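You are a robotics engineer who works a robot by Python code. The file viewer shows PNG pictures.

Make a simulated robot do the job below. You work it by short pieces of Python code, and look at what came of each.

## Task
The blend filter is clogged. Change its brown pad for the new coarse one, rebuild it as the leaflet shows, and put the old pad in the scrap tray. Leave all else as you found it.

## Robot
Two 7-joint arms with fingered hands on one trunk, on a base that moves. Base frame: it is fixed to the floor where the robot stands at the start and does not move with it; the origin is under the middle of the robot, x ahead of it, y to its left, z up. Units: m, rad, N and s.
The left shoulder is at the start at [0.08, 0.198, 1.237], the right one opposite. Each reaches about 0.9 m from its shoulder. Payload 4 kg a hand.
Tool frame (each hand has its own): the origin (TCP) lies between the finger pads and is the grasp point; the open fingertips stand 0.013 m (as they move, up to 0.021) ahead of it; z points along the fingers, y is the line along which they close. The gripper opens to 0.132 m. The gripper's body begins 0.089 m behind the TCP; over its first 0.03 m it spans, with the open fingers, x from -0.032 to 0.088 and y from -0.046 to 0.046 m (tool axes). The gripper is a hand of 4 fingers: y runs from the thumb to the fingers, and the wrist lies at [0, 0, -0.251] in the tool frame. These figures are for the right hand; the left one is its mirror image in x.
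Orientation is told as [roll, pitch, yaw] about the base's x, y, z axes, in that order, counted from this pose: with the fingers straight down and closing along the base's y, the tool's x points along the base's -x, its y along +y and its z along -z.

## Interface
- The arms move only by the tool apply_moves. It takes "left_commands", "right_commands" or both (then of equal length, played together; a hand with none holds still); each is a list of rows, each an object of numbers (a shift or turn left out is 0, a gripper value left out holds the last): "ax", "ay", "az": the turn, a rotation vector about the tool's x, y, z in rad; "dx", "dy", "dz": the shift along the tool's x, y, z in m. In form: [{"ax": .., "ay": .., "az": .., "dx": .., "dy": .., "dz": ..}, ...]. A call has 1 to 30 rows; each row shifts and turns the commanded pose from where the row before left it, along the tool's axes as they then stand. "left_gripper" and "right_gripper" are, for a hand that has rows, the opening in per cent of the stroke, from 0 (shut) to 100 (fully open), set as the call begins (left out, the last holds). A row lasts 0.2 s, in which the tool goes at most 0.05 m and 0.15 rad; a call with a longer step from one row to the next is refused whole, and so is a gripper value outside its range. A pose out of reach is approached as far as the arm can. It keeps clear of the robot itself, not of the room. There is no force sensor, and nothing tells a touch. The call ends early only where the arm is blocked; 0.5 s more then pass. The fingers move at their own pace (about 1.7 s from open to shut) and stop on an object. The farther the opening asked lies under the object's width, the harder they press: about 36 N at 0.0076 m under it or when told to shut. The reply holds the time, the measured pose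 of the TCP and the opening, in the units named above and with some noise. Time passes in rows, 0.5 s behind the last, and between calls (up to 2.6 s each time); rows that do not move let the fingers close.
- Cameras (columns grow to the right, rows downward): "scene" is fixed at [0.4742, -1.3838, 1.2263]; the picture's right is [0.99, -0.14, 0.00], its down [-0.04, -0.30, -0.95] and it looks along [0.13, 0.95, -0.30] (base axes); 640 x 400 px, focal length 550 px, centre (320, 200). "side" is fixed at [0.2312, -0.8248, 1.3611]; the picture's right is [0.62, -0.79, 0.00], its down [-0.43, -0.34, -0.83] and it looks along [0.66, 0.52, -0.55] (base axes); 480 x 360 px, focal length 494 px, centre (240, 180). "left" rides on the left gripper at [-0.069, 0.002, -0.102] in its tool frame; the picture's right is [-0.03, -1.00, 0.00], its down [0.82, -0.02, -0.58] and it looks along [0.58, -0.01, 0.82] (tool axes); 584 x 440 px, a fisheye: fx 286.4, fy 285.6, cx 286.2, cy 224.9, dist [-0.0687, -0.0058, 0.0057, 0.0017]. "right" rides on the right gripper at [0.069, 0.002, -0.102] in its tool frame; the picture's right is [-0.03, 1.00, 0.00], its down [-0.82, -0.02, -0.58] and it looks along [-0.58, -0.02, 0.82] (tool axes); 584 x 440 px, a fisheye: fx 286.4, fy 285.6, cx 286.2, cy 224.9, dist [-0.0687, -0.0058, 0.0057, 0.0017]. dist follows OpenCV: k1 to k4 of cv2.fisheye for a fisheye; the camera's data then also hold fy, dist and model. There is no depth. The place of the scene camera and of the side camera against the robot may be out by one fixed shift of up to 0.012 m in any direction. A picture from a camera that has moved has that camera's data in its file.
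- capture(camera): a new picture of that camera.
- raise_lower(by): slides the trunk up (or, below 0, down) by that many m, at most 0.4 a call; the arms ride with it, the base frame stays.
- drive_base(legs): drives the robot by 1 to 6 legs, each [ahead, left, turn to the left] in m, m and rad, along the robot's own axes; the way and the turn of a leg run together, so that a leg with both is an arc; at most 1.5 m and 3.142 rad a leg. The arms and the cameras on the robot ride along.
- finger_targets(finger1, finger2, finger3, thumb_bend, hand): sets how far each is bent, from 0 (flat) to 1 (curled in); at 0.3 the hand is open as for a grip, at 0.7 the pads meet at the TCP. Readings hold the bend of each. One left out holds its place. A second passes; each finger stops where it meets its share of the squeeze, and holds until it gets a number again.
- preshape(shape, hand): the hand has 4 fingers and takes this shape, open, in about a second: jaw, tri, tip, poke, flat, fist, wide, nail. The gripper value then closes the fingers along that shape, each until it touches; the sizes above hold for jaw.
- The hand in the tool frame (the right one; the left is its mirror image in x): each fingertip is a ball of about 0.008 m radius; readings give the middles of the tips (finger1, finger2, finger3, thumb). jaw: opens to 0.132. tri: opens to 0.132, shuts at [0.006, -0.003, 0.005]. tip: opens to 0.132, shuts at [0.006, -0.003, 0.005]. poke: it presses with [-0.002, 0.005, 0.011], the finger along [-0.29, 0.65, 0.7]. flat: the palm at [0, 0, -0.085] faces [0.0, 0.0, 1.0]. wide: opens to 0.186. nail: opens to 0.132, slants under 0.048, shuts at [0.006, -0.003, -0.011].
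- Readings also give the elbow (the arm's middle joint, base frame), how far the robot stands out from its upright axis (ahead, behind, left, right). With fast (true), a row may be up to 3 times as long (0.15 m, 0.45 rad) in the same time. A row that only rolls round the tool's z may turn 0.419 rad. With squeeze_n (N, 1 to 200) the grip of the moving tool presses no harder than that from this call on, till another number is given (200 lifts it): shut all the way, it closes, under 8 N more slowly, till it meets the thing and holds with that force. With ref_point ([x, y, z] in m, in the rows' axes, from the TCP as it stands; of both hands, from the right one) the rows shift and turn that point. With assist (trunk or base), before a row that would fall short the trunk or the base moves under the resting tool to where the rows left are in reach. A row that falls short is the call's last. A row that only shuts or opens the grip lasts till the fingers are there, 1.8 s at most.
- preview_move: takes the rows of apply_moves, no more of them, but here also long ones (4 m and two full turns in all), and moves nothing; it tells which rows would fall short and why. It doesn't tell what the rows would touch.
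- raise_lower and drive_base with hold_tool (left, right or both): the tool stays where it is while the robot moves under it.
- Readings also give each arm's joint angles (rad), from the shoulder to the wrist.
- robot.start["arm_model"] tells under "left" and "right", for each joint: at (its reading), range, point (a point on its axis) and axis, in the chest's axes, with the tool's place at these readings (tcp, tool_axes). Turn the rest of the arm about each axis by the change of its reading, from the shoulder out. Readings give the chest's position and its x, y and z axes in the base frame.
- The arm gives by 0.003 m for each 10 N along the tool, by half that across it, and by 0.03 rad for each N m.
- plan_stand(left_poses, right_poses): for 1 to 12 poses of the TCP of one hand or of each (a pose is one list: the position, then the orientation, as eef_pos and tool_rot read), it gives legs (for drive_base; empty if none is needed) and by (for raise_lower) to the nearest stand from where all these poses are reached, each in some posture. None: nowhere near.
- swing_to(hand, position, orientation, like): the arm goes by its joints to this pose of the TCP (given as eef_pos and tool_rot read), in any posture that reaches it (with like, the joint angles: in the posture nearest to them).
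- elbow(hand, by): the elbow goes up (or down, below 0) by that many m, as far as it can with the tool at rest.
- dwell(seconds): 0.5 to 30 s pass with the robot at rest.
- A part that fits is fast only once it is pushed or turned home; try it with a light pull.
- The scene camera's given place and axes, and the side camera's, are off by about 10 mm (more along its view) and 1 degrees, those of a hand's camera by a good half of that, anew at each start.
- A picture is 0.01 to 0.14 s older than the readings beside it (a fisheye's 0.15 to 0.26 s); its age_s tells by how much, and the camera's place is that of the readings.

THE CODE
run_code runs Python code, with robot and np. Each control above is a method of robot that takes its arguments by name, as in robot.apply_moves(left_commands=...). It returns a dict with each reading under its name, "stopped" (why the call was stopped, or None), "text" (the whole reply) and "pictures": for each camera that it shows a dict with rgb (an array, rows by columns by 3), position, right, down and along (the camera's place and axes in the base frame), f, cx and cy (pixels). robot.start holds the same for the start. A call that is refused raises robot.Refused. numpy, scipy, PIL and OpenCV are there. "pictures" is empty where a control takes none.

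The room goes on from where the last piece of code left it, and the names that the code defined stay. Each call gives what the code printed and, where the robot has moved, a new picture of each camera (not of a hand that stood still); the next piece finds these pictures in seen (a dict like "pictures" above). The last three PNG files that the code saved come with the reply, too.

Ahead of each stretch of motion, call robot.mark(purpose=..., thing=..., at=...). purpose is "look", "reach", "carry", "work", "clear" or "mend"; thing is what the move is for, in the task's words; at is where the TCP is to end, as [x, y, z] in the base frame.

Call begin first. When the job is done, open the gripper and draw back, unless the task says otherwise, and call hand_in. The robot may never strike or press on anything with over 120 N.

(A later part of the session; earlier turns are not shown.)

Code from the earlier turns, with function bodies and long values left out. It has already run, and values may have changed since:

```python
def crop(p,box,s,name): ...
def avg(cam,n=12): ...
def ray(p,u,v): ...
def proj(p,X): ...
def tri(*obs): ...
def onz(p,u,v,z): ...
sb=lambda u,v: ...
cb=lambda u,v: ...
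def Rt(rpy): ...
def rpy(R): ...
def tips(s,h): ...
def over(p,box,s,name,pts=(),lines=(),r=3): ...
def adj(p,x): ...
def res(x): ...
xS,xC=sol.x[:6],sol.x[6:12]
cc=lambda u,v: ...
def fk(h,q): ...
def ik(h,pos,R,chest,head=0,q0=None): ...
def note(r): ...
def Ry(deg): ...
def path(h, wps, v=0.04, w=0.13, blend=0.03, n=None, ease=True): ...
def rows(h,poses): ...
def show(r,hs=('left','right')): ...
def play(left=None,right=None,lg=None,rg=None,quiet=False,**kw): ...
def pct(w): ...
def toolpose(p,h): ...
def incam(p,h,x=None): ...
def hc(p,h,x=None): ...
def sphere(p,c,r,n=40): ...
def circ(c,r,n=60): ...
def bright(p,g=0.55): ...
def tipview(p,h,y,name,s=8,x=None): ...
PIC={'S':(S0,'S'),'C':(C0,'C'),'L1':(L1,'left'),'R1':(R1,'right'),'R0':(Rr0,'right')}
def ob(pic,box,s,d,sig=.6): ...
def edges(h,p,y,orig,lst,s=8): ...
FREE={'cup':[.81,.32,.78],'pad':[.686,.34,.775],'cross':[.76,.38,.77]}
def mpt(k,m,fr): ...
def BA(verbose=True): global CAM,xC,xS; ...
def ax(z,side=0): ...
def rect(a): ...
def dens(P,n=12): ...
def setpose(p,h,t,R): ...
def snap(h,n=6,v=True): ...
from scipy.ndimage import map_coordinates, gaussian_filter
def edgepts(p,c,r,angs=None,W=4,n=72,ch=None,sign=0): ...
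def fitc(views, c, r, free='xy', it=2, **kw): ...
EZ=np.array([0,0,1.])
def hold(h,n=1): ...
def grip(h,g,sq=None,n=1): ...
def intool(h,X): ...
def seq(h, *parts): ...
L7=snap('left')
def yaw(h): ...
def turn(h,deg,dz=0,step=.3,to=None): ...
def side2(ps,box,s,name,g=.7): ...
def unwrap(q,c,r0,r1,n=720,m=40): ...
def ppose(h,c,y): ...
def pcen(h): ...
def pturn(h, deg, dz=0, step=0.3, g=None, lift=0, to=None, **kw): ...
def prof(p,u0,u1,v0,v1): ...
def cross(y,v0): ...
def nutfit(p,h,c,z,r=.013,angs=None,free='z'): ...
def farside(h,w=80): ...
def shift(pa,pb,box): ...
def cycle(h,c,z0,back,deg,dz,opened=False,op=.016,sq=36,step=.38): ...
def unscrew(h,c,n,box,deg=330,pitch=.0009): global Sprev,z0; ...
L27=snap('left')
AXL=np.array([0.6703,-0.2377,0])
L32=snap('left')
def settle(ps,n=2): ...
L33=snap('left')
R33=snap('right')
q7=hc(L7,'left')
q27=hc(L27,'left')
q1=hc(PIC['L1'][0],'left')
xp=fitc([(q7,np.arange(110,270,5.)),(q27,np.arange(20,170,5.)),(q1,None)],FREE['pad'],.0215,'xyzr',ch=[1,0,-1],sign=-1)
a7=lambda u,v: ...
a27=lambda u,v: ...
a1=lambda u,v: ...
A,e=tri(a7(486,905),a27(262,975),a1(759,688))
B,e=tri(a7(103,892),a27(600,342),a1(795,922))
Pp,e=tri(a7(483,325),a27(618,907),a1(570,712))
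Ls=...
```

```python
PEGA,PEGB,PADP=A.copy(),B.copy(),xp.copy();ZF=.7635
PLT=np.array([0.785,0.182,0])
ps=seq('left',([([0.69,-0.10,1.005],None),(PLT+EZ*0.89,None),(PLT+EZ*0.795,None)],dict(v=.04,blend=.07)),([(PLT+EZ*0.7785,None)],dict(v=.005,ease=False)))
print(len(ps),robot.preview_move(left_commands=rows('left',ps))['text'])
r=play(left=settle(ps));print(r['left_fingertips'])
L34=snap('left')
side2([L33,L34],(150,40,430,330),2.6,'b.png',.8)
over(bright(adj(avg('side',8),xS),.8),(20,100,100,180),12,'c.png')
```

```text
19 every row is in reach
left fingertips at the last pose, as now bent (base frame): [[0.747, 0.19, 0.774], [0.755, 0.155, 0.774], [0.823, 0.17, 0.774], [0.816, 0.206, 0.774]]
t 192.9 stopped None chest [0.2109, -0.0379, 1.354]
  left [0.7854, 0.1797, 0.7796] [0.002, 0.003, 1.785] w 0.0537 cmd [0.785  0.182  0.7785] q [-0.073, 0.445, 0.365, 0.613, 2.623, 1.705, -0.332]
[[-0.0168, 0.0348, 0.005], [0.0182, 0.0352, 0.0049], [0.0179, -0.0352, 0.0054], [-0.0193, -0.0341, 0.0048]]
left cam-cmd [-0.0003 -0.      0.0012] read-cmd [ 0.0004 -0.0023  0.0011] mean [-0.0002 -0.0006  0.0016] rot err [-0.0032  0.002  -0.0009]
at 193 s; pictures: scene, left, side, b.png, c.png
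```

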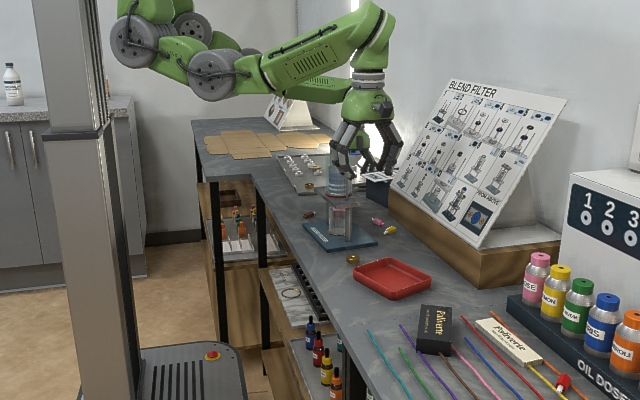

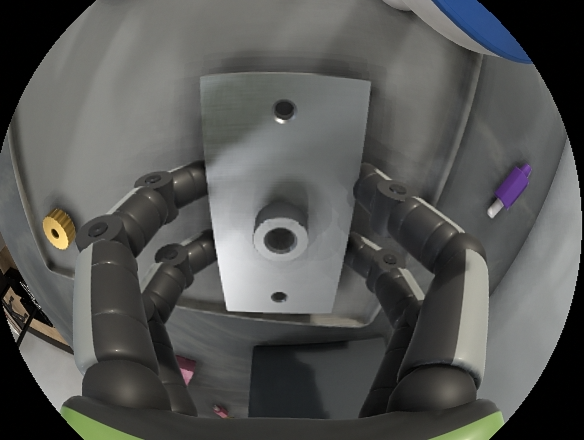

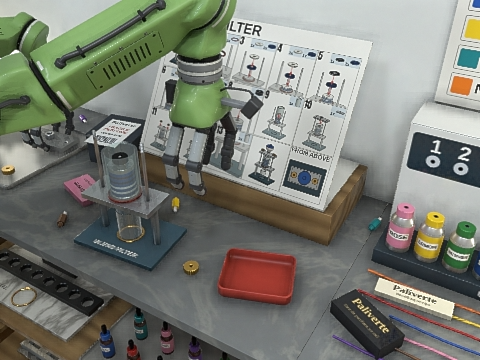

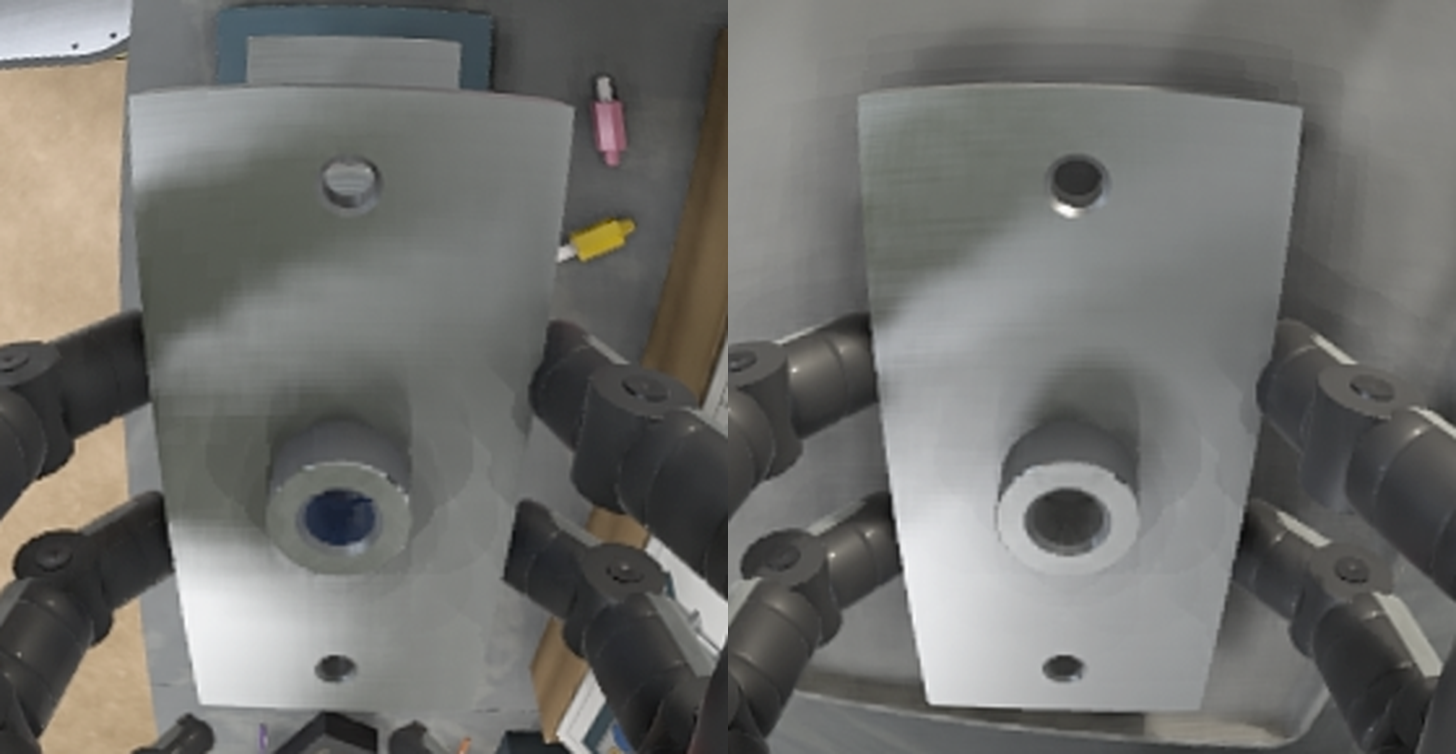

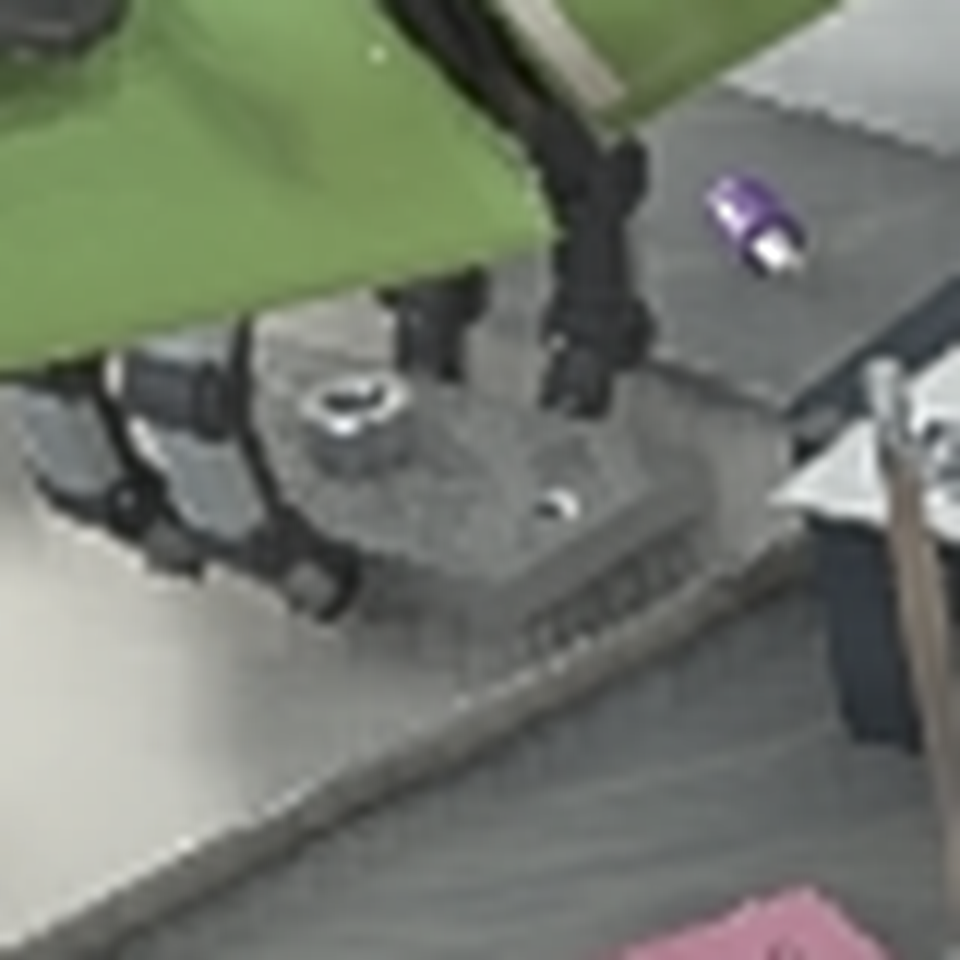

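```python
robot.mark(purpose='clear',thing='top plate',at=(PLT+EZ*0.84).tolist())
r=play(left=hold('left',3),lg=pct(.076));print(r['left_fingertips'])
L35=snap('left')
side2([L34,L35],(150,40,430,330),2.6,'b.png',.8)
q=hc(R33,'right');ls=[circ(ax(z),.029) for z in (.864,.946)]+[circ(ax(z),.012) for z in(.922,.937)]+[circ(ax(.922),.0215),circ(ax(.914),.0215)]
over(bright(hc(snap('right'),'right'),.7),(220,260,320,390),9,'a.png',lines=ls)
```

```text
t 194.5 stopped None chest [0.2106, -0.0381, 1.354]
  left [0.7857, 0.1802, 0.7798] [0.002, 0.003, 1.785] w 0.0757 cmd [0.785  0.182  0.7785] q [-0.072, 0.449, 0.361, 0.609, 2.625, 1.703, -0.333]
[[-0.0177, 0.046, 0.0056], [0.0185, 0.0464, 0.005], [0.018, -0.0469, 0.0048], [-0.019, -0.0452, 0.0053]]
left cam-cmd [0.     0.0005 0.0013] read-cmd [ 0.0007 -0.0018  0.0013] mean [-0.0001 -0.0007  0.0017] rot err [-0.0032  0.002  -0.0009]
right cam-cmd [-0.0021  0.0005  0.0004] read-cmd [-0.0004  0.0015  0.0017] mean [-0.0009 -0.0003  0.0009] rot err [0.0069 0.0029 0.002 ]
at 195 s; pictures: scene, left, side, b.png, a.png
```

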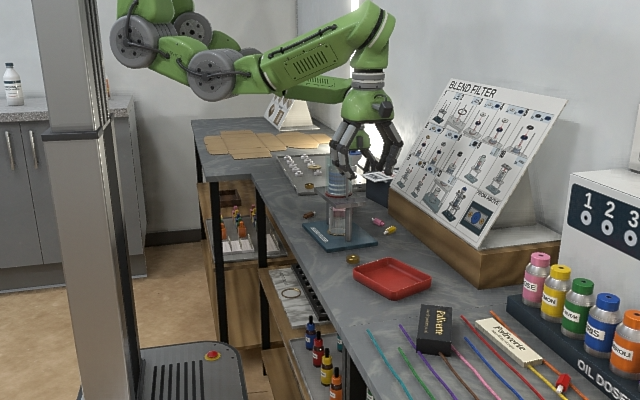

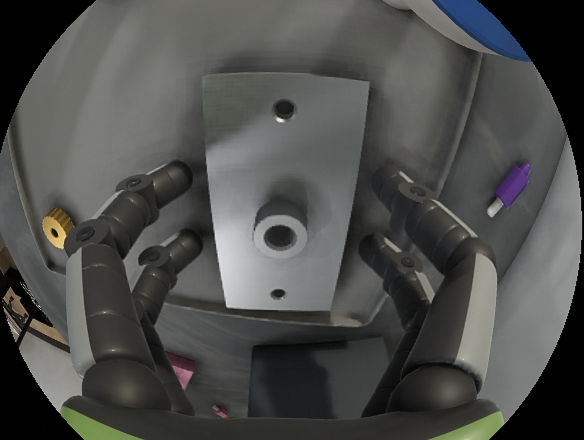

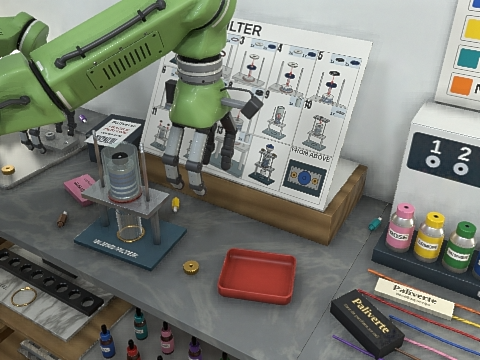

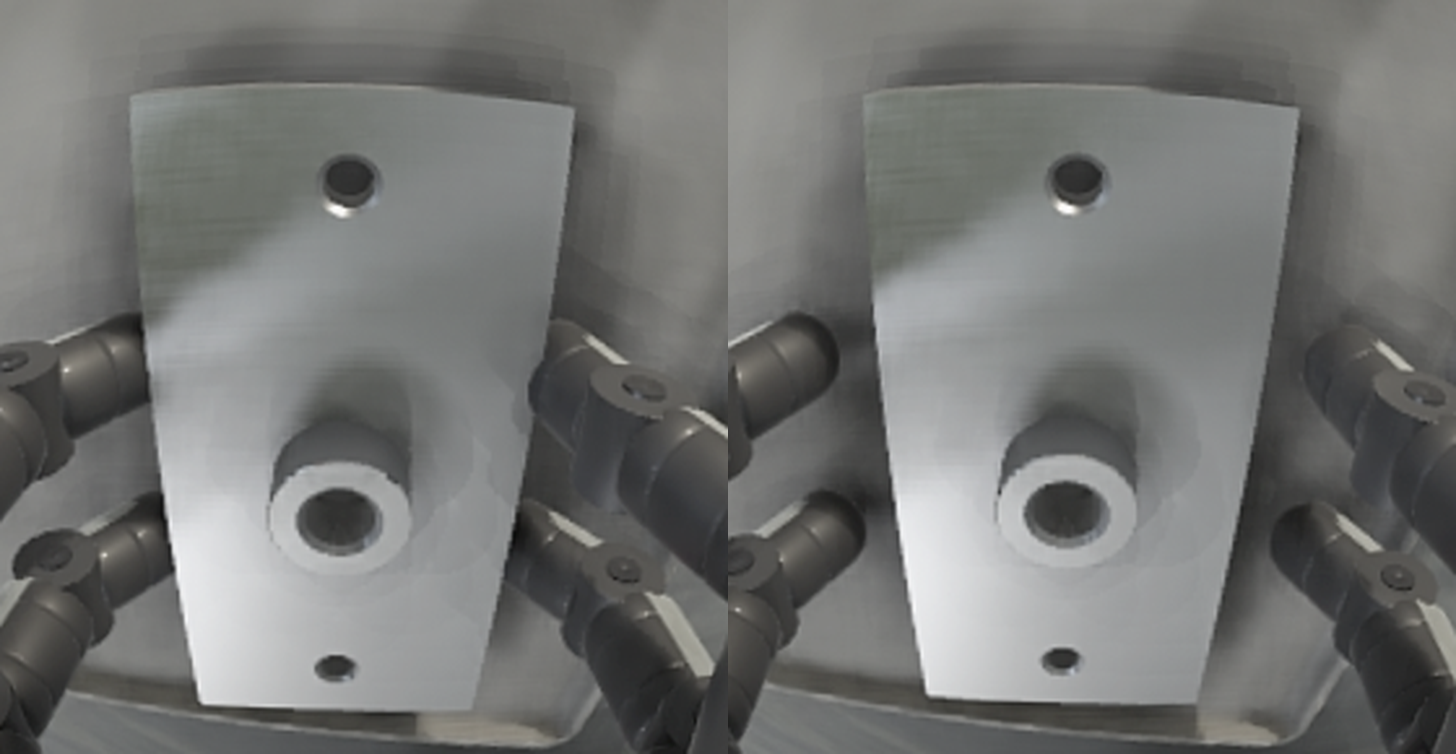

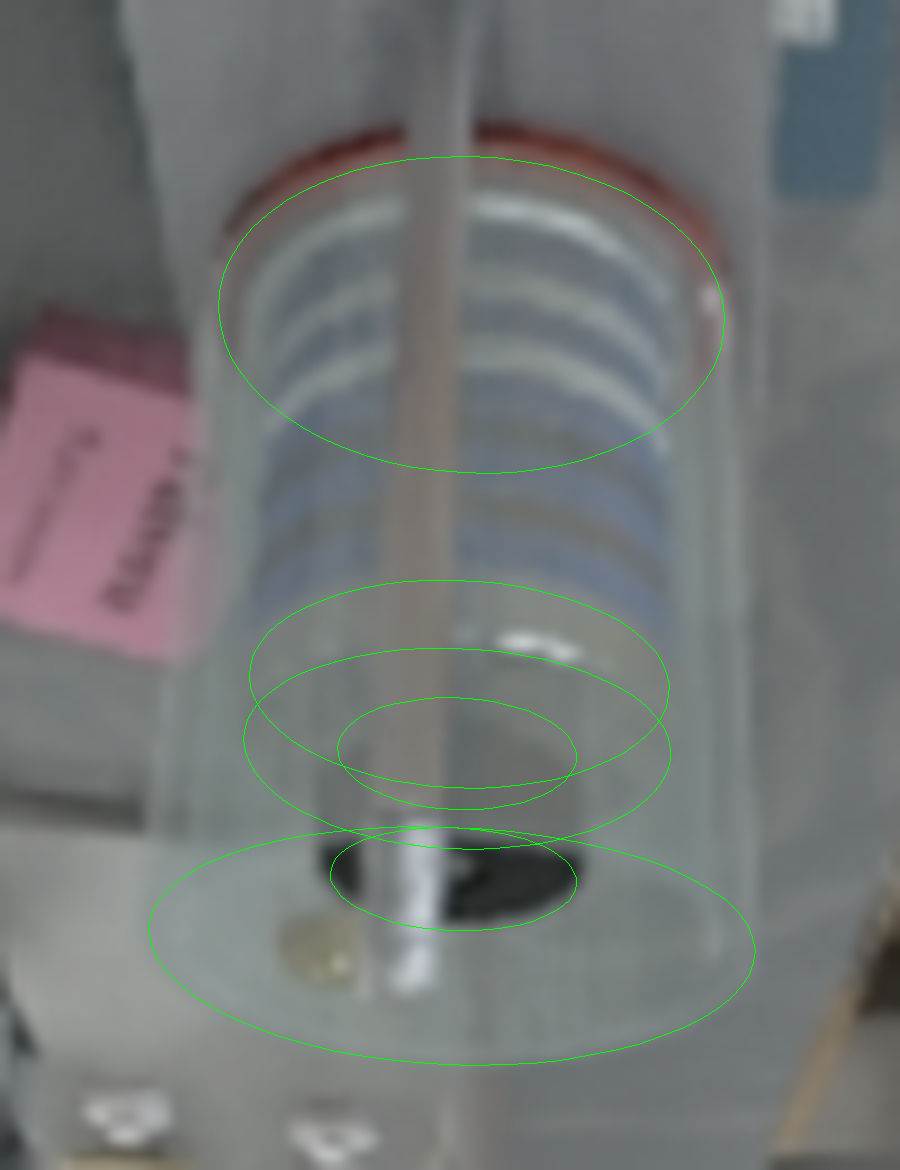

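```python
robot.mark(purpose='reach',thing='glass',at=(AXL+EZ*0.939).tolist())
ps=path('left',[(PLT+EZ*0.89,None),([0.685,-0.11,1.01],None),(AXL+EZ*1.01,None),(AXL+EZ*0.985,None)],v=.042,blend=[.07,.05,.02])
r=play(left=settle(ps))
L36=snap('left');q=hc(L36,'left')
xn=fitc([(q,np.arange(200,370,5.))],AXL+EZ*.936,.013,'xy')
over(bright(q,.8),(200,90,370,280),6,'a.png',lines=[circ(AXL+EZ*.9455,.029),circ(xn[:3],.013),circ(AXL+EZ*.920,.0215)])
```

```text
t 198.2 stopped None chest [0.2117, -0.0385, 1.3551]
  left [0.6704, -0.2406, 0.9863] [0.003, 0.001, 1.785] w 0.0759 cmd [ 0.6703 -0.2377  0.985 ] q [-0.892, 0.616, 0.572, 0.665, 2.267, 2.351, 0.133]
left cam-cmd [-0.0008 -0.0012  0.0013] read-cmd [ 0.0001 -0.0029  0.0013] mean [-0.0002 -0.0009  0.0016] rot err [-0.002   0.0034 -0.0007]
fit [ 0.6707 -0.2363  0.936   0.013 ] n 34 med 0.11
at 198 s; pictures: scene, left, side, a.png
```

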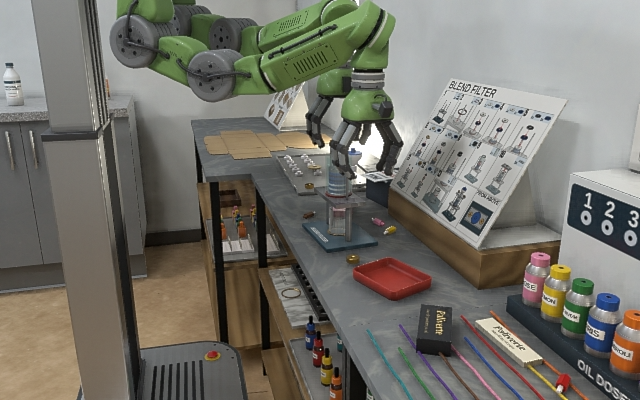

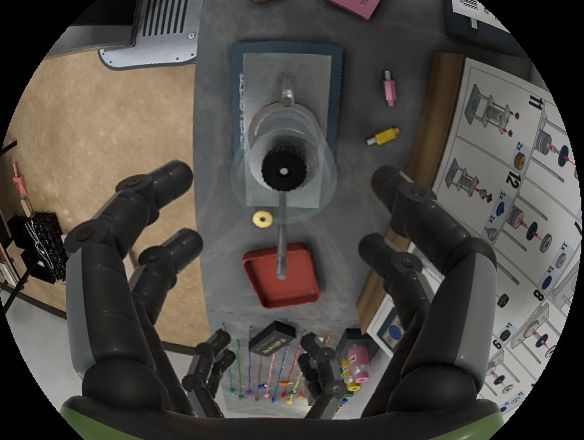

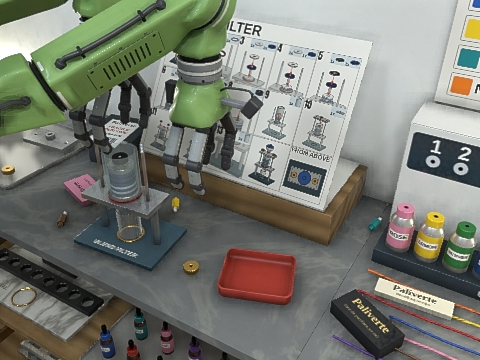

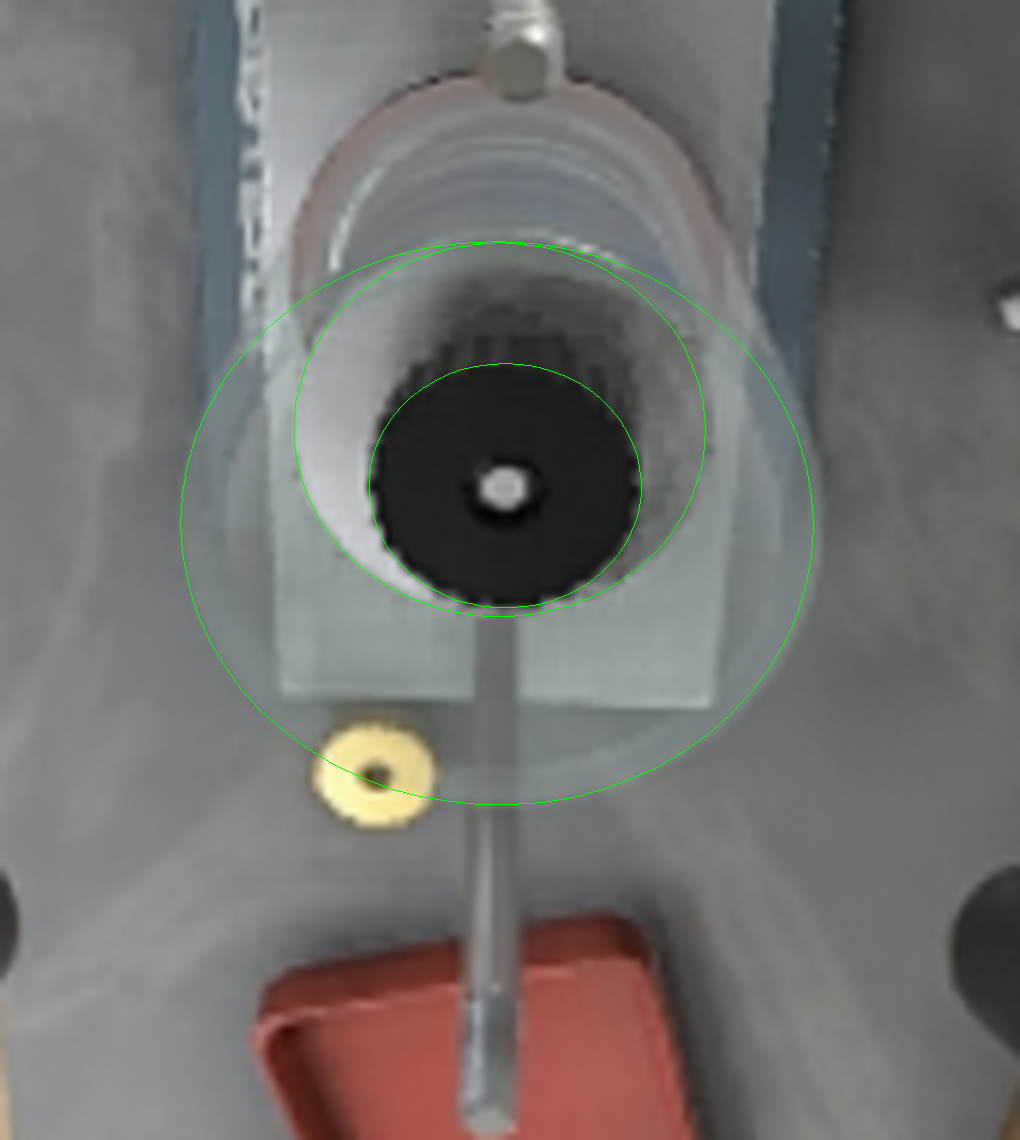

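```python
AXG=np.array([0.6707,-0.2370,0])
r=play(left=path('left',[(AXG+EZ*.937,None)],v=.014),quiet=True)
r=play(left=hold('left',1),lg=0,squeeze_n=14);print(r['left_fingertips'])
r=note(robot.dwell(seconds=0.5));L37=snap('left')
robot.mark(purpose='carry',thing='glass',at=[0.712,0.145,0.837])
r=play(left=settle(path('left',[(AXG+EZ*.957,None)],v=.007),1));print(r['left_fingertips'])
L38=snap('left');R38=snap('right')
side2([L37,L38],(190,100,380,300),3.7,'b.png',.8)
over(bright(hc(R38,'right'),.7),(210,250,330,420),6,'a.png')
```

```text
t 201.3 stopped None chest [0.2107, -0.0399, 1.3553]
  left [0.6693, -0.2387, 0.9392] [0.002, 0.001, 1.785] w 0.0445 cmd [ 0.6707 -0.237   0.937 ] q [-0.89, 0.621, 0.443, 0.695, 2.372, 2.19, 0.234]
[[-0.0179, 0.0297, 0.005], [0.0178, 0.0305, 0.0055], [0.0179, -0.0299, 0.0051], [-0.0192, -0.0293, 0.0053]]
left cam-cmd [-0.0014 -0.0016  0.0022] read-cmd [-0.0013 -0.0017  0.0021] mean [-0.0003 -0.001   0.0017] rot err [-0.002   0.0018 -0.0007]
t 203.1 stopped None chest [0.2109, -0.0399, 1.3553]
  left [0.669, -0.2388, 0.9586] [0.002, 0.003, 1.785] w 0.0434 cmd [ 0.6707 -0.237   0.957 ] q [-0.89, 0.609, 0.501, 0.695, 2.327, 2.264, 0.188]
[[-0.0179, 0.0297, 0.005], [0.0185, 0.0286, 0.0046], [0.0181, -0.028, 0.005], [-0.0183, -0.0293, 0.0049]]
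left cam-cmd [-0.002  -0.0012  0.0021] read-cmd [-0.0017 -0.0018  0.0016] mean [-0.0005 -0.0011  0.0018] rot err [-0.0033  0.0006  0.0003]
right cam-cmd [-0.001  -0.0002  0.0013] read-cmd [-0.0003  0.0011  0.0015] mean [-0.001  -0.0003  0.0008] rot err [0.0069 0.0033 0.0021]
at 203 s; pictures: scene, left, side, b.png, a.png
```

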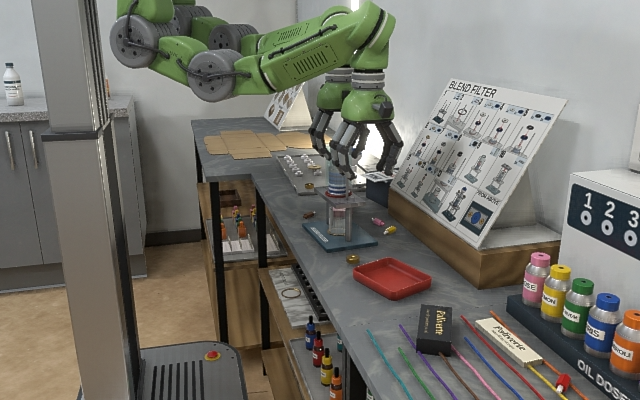

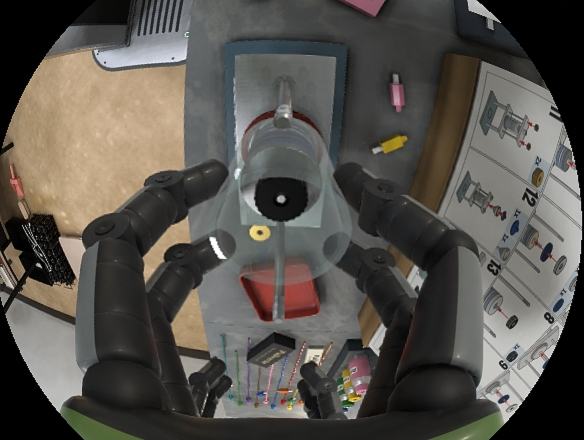

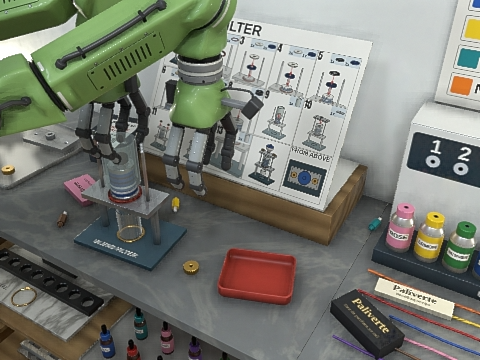

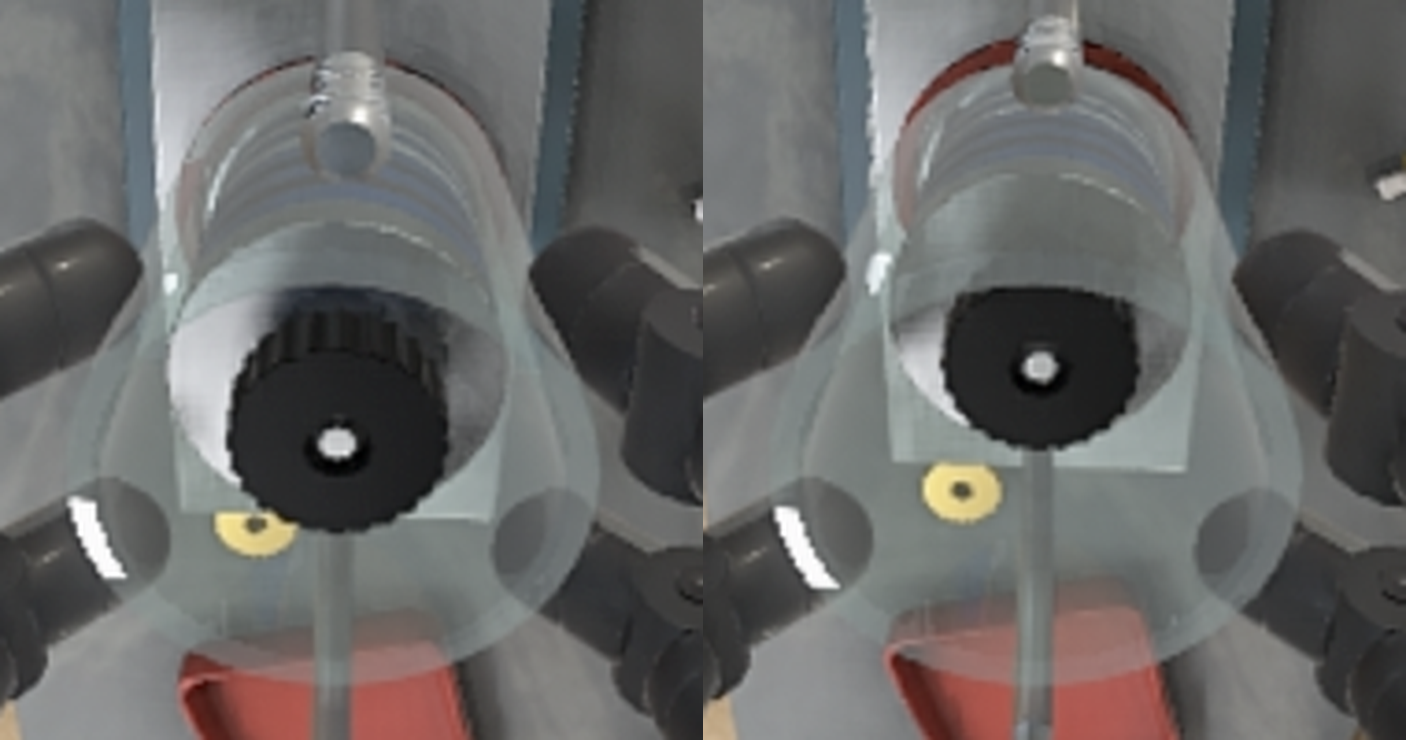

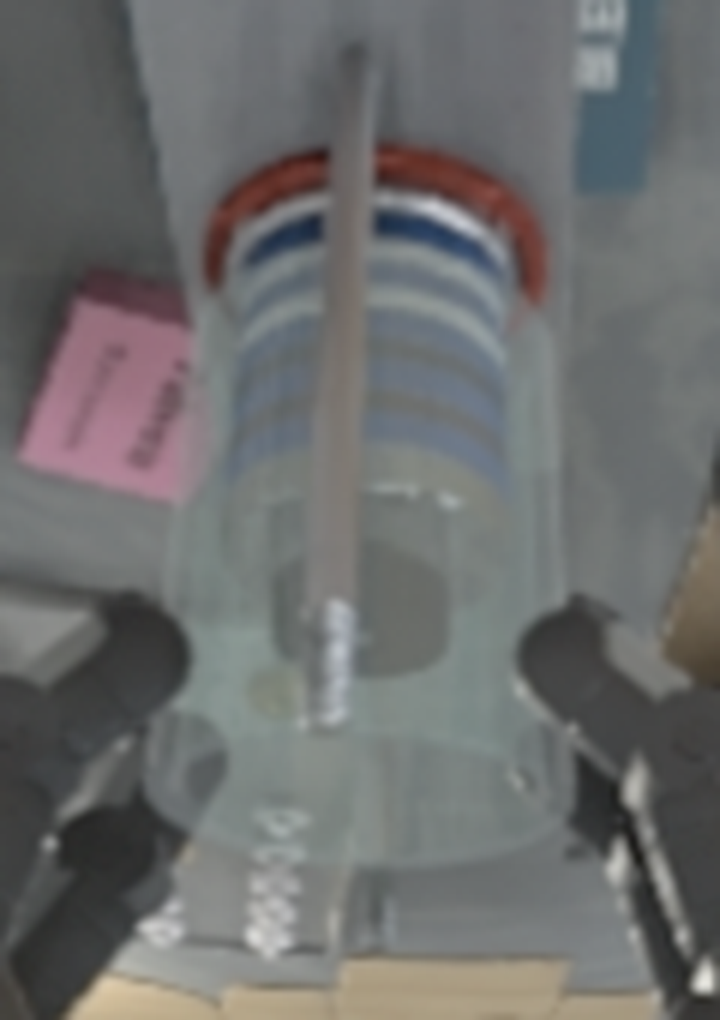

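```python
GL=np.array([0.712,0.148,0])
ps=seq('left',([(AXG+EZ*1.068,None),([0.682,-0.12,1.068],None),(GL+EZ*0.95,None),(GL+EZ*0.853,None)],dict(v=.035,blend=[.022,.06,.06])),([(GL+EZ*0.8372,None)],dict(v=.0045,ease=False)))
print(len(ps),robot.preview_move(left_commands=rows('left',ps))['text'])
r=play(left=settle(ps));print(r['left_fingertips'])
L39=snap('left');R39=snap('right')
side2([L38,L39],(190,100,380,300),3.7,'b.png',.8)
over(bright(adj(avg('side',8),xS),.8),(0,100,90,190),10,'c.png',lines=[circ(GL+EZ*ZF,.029)])
over(bright(hc(R39,'right'),.7),(220,260,320,390),9,'a.png')
```

```text
23 every row is in reach
left fingertips at the last pose, as now bent (base frame): [[0.679, 0.158, 0.833], [0.688, 0.123, 0.833], [0.744, 0.135, 0.833], [0.737, 0.171, 0.833]]
t 208.2 stopped None chest [0.2107, -0.038, 1.3555]
  left [0.7112, 0.1465, 0.8373] [0.003, 0.003, 1.785] w 0.0436 cmd [0.712  0.148  0.8372] q [-0.143, -0.052, 0.84, 0.888, 2.447, 2.063, -0.436]
[[-0.0179, 0.0297, 0.005], [0.0185, 0.0286, 0.0046], [0.0181, -0.028, 0.005], [-0.0199, -0.0285, 0.005]]
left cam-cmd [-0.0001  0.0011  0.0019] read-cmd [-0.0008 -0.0015  0.0001] mean [-0.0005 -0.0011  0.0016] rot err [-0.0027  0.0027 -0.0008]
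right cam-cmd [-0.0011  0.0002  0.0014] read-cmd [-0.0004  0.0015  0.0017] mean [-0.0009 -0.0001  0.0008] rot err [0.0067 0.0033 0.0021]
at 208 s; pictures: scene, left, side, b.png, c.png, a.png
```

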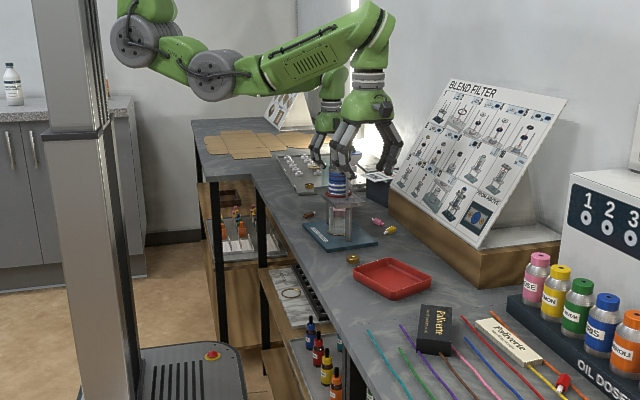

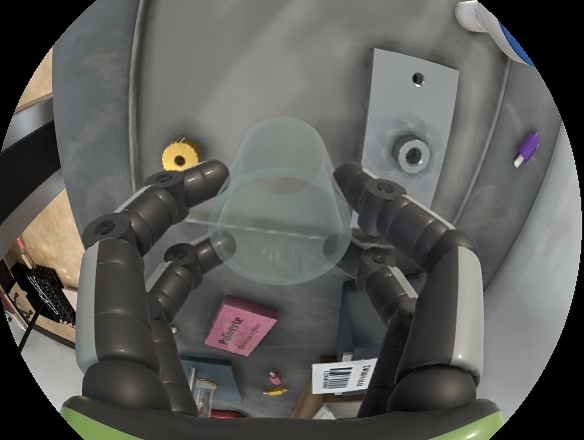

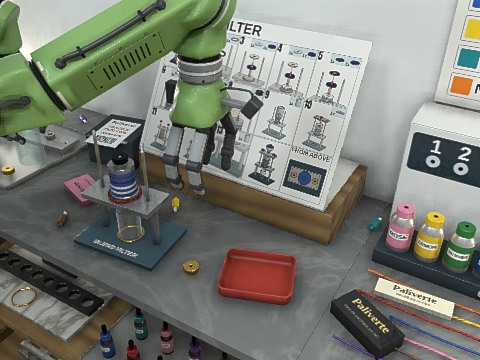

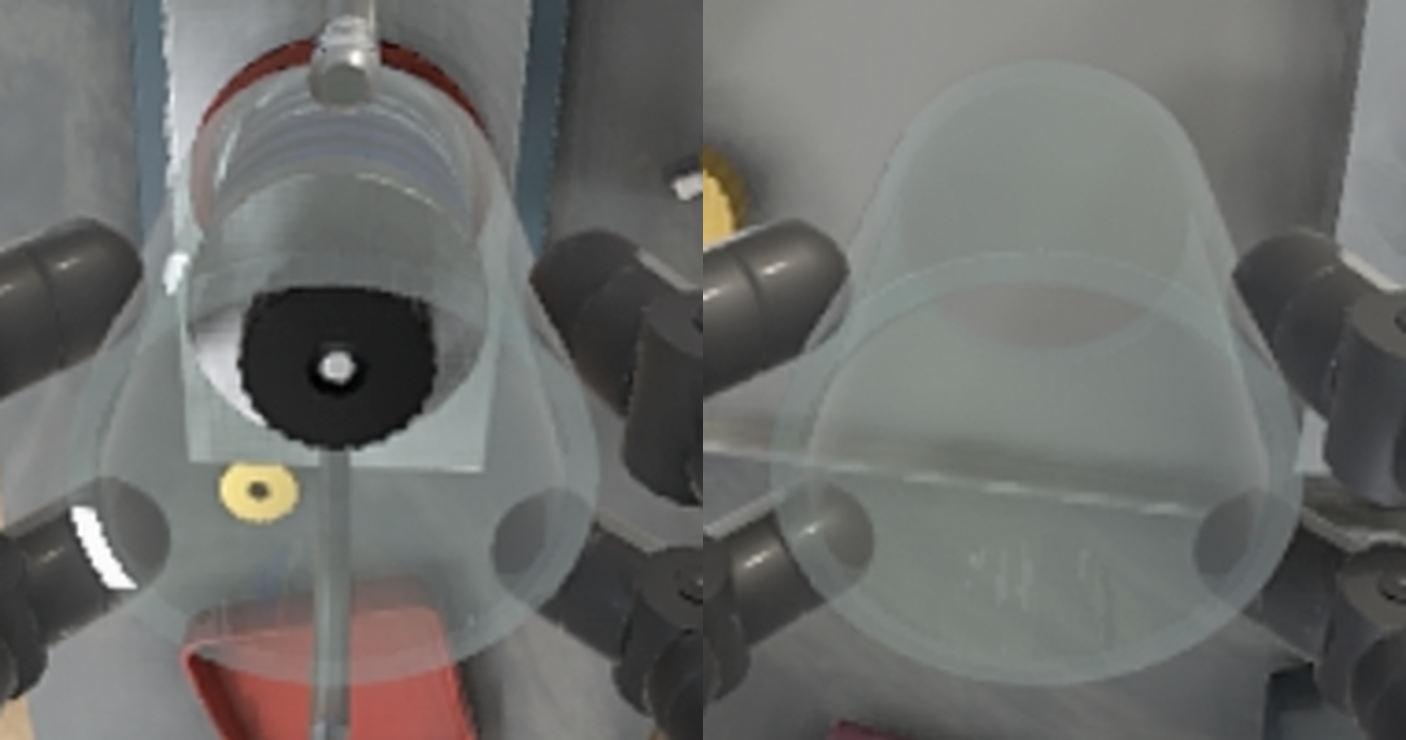

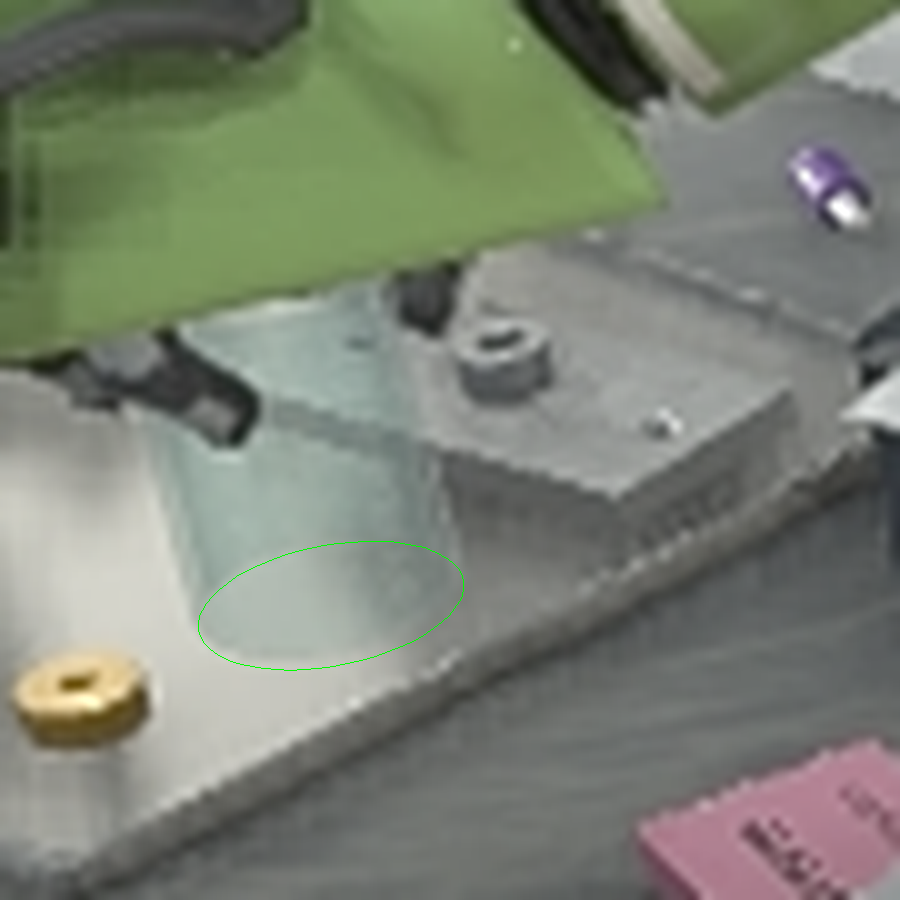

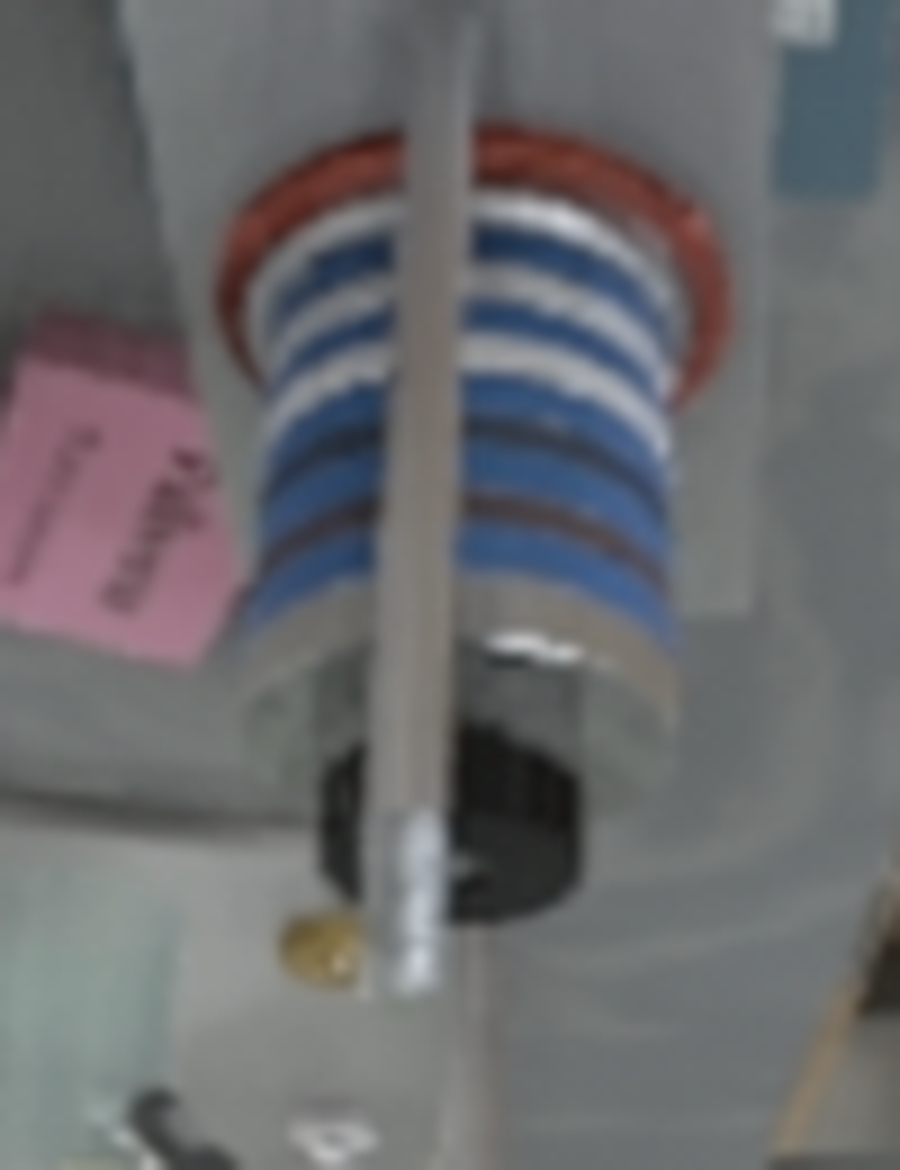

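```python
robot.mark(purpose='clear',thing='glass',at=(GL+EZ*0.90).tolist())
r=play(left=hold('left',3),lg=pct(.078),quiet=True)
L40=snap('left');side2([L39,L40],(190,100,380,300),3.7,'b.png',.8)
V=[(hc(p,'left'),np.arange(200,370,5.)) for p in (L36,L37,L38)]
xn=fitc(V,AXG+EZ*.936,.013,'xyzr')
for v in V: fitc([v],xn[:3],xn[3],'xy')
V2=[(hc(p,'left'),np.r_[np.arange(150,250,5.),np.arange(315,400,5.)]) for p in (L37,L38)]
xg=fitc(V2,AXG+EZ*.920,.0215,'xyzr')
qR=hc(R39,'right');Sn=adj(avg('side',10),xS)
def colprof(q,ang,zs,r=.0215,c=None):
    c=ax(0) if c is None else c;out=[]
    for z in zs:
        t=np.radians(ang);uv=proj(q,c+EZ*z+r*np.stack([np.cos(t),np.sin(t),0*t],1));out.append([map_coordinates(q['rgb'][...,k].astype(float),[uv[:,1],uv[:,0]],order=1).mean() for k in range(3)])
    return np.array(out)
zs=np.arange(.862,.927,.0005)
pr=colprof(qR,np.r_[np.arange(235,262,2.),np.arange(300,330,2.)],zs);psd=colprof(Sn,np.arange(205,262,2.),zs)
for n,p_ in(('R',pr),('S',psd)):
    b=(p_[:,2]-p_[:,0]);th=b.max()/2;print(n,[round(float(zs[i]+.0005*(th-b[i])/(b[i+1]-b[i])),4) for i in range(len(b)-1) if (b[i]-th)*(b[i+1]-th)<0])
over(bright(Sn,.8),(95,140,155,210),15,'c.png')
```

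```text
left cam-cmd [-0.0013 -0.0013  0.0019] read-cmd [-0.0006 -0.0019  0.0015] mean [-0.0006 -0.0012  0.0016] rot err [-0.0027  0.002  -0.0013]
fit [ 0.6703 -0.2352  0.939   0.0127] n 102 med 0.2
fit [ 0.6704 -0.2351  0.939   0.0127] n 34 med 0.11
fit [ 0.6702 -0.2351  0.939   0.0127] n 34 med 0.11
fit [ 0.6703 -0.2369  0.939   0.0127] n 34 med 0.11
fit [ 0.671  -0.2402  0.9159  0.0228] n 73 med 0.17
R [0.8676, 0.8718, 0.8779, 0.8821, 0.8874, 0.8931, 0.8964, 0.9025, 0.907, 0.9126]
S [0.8695, 0.8742, 0.88, 0.8845, 0.8896, 0.9054, 0.9082, 0.9144]
at 210 s; pictures: scene, left, side, b.png, c.png
```

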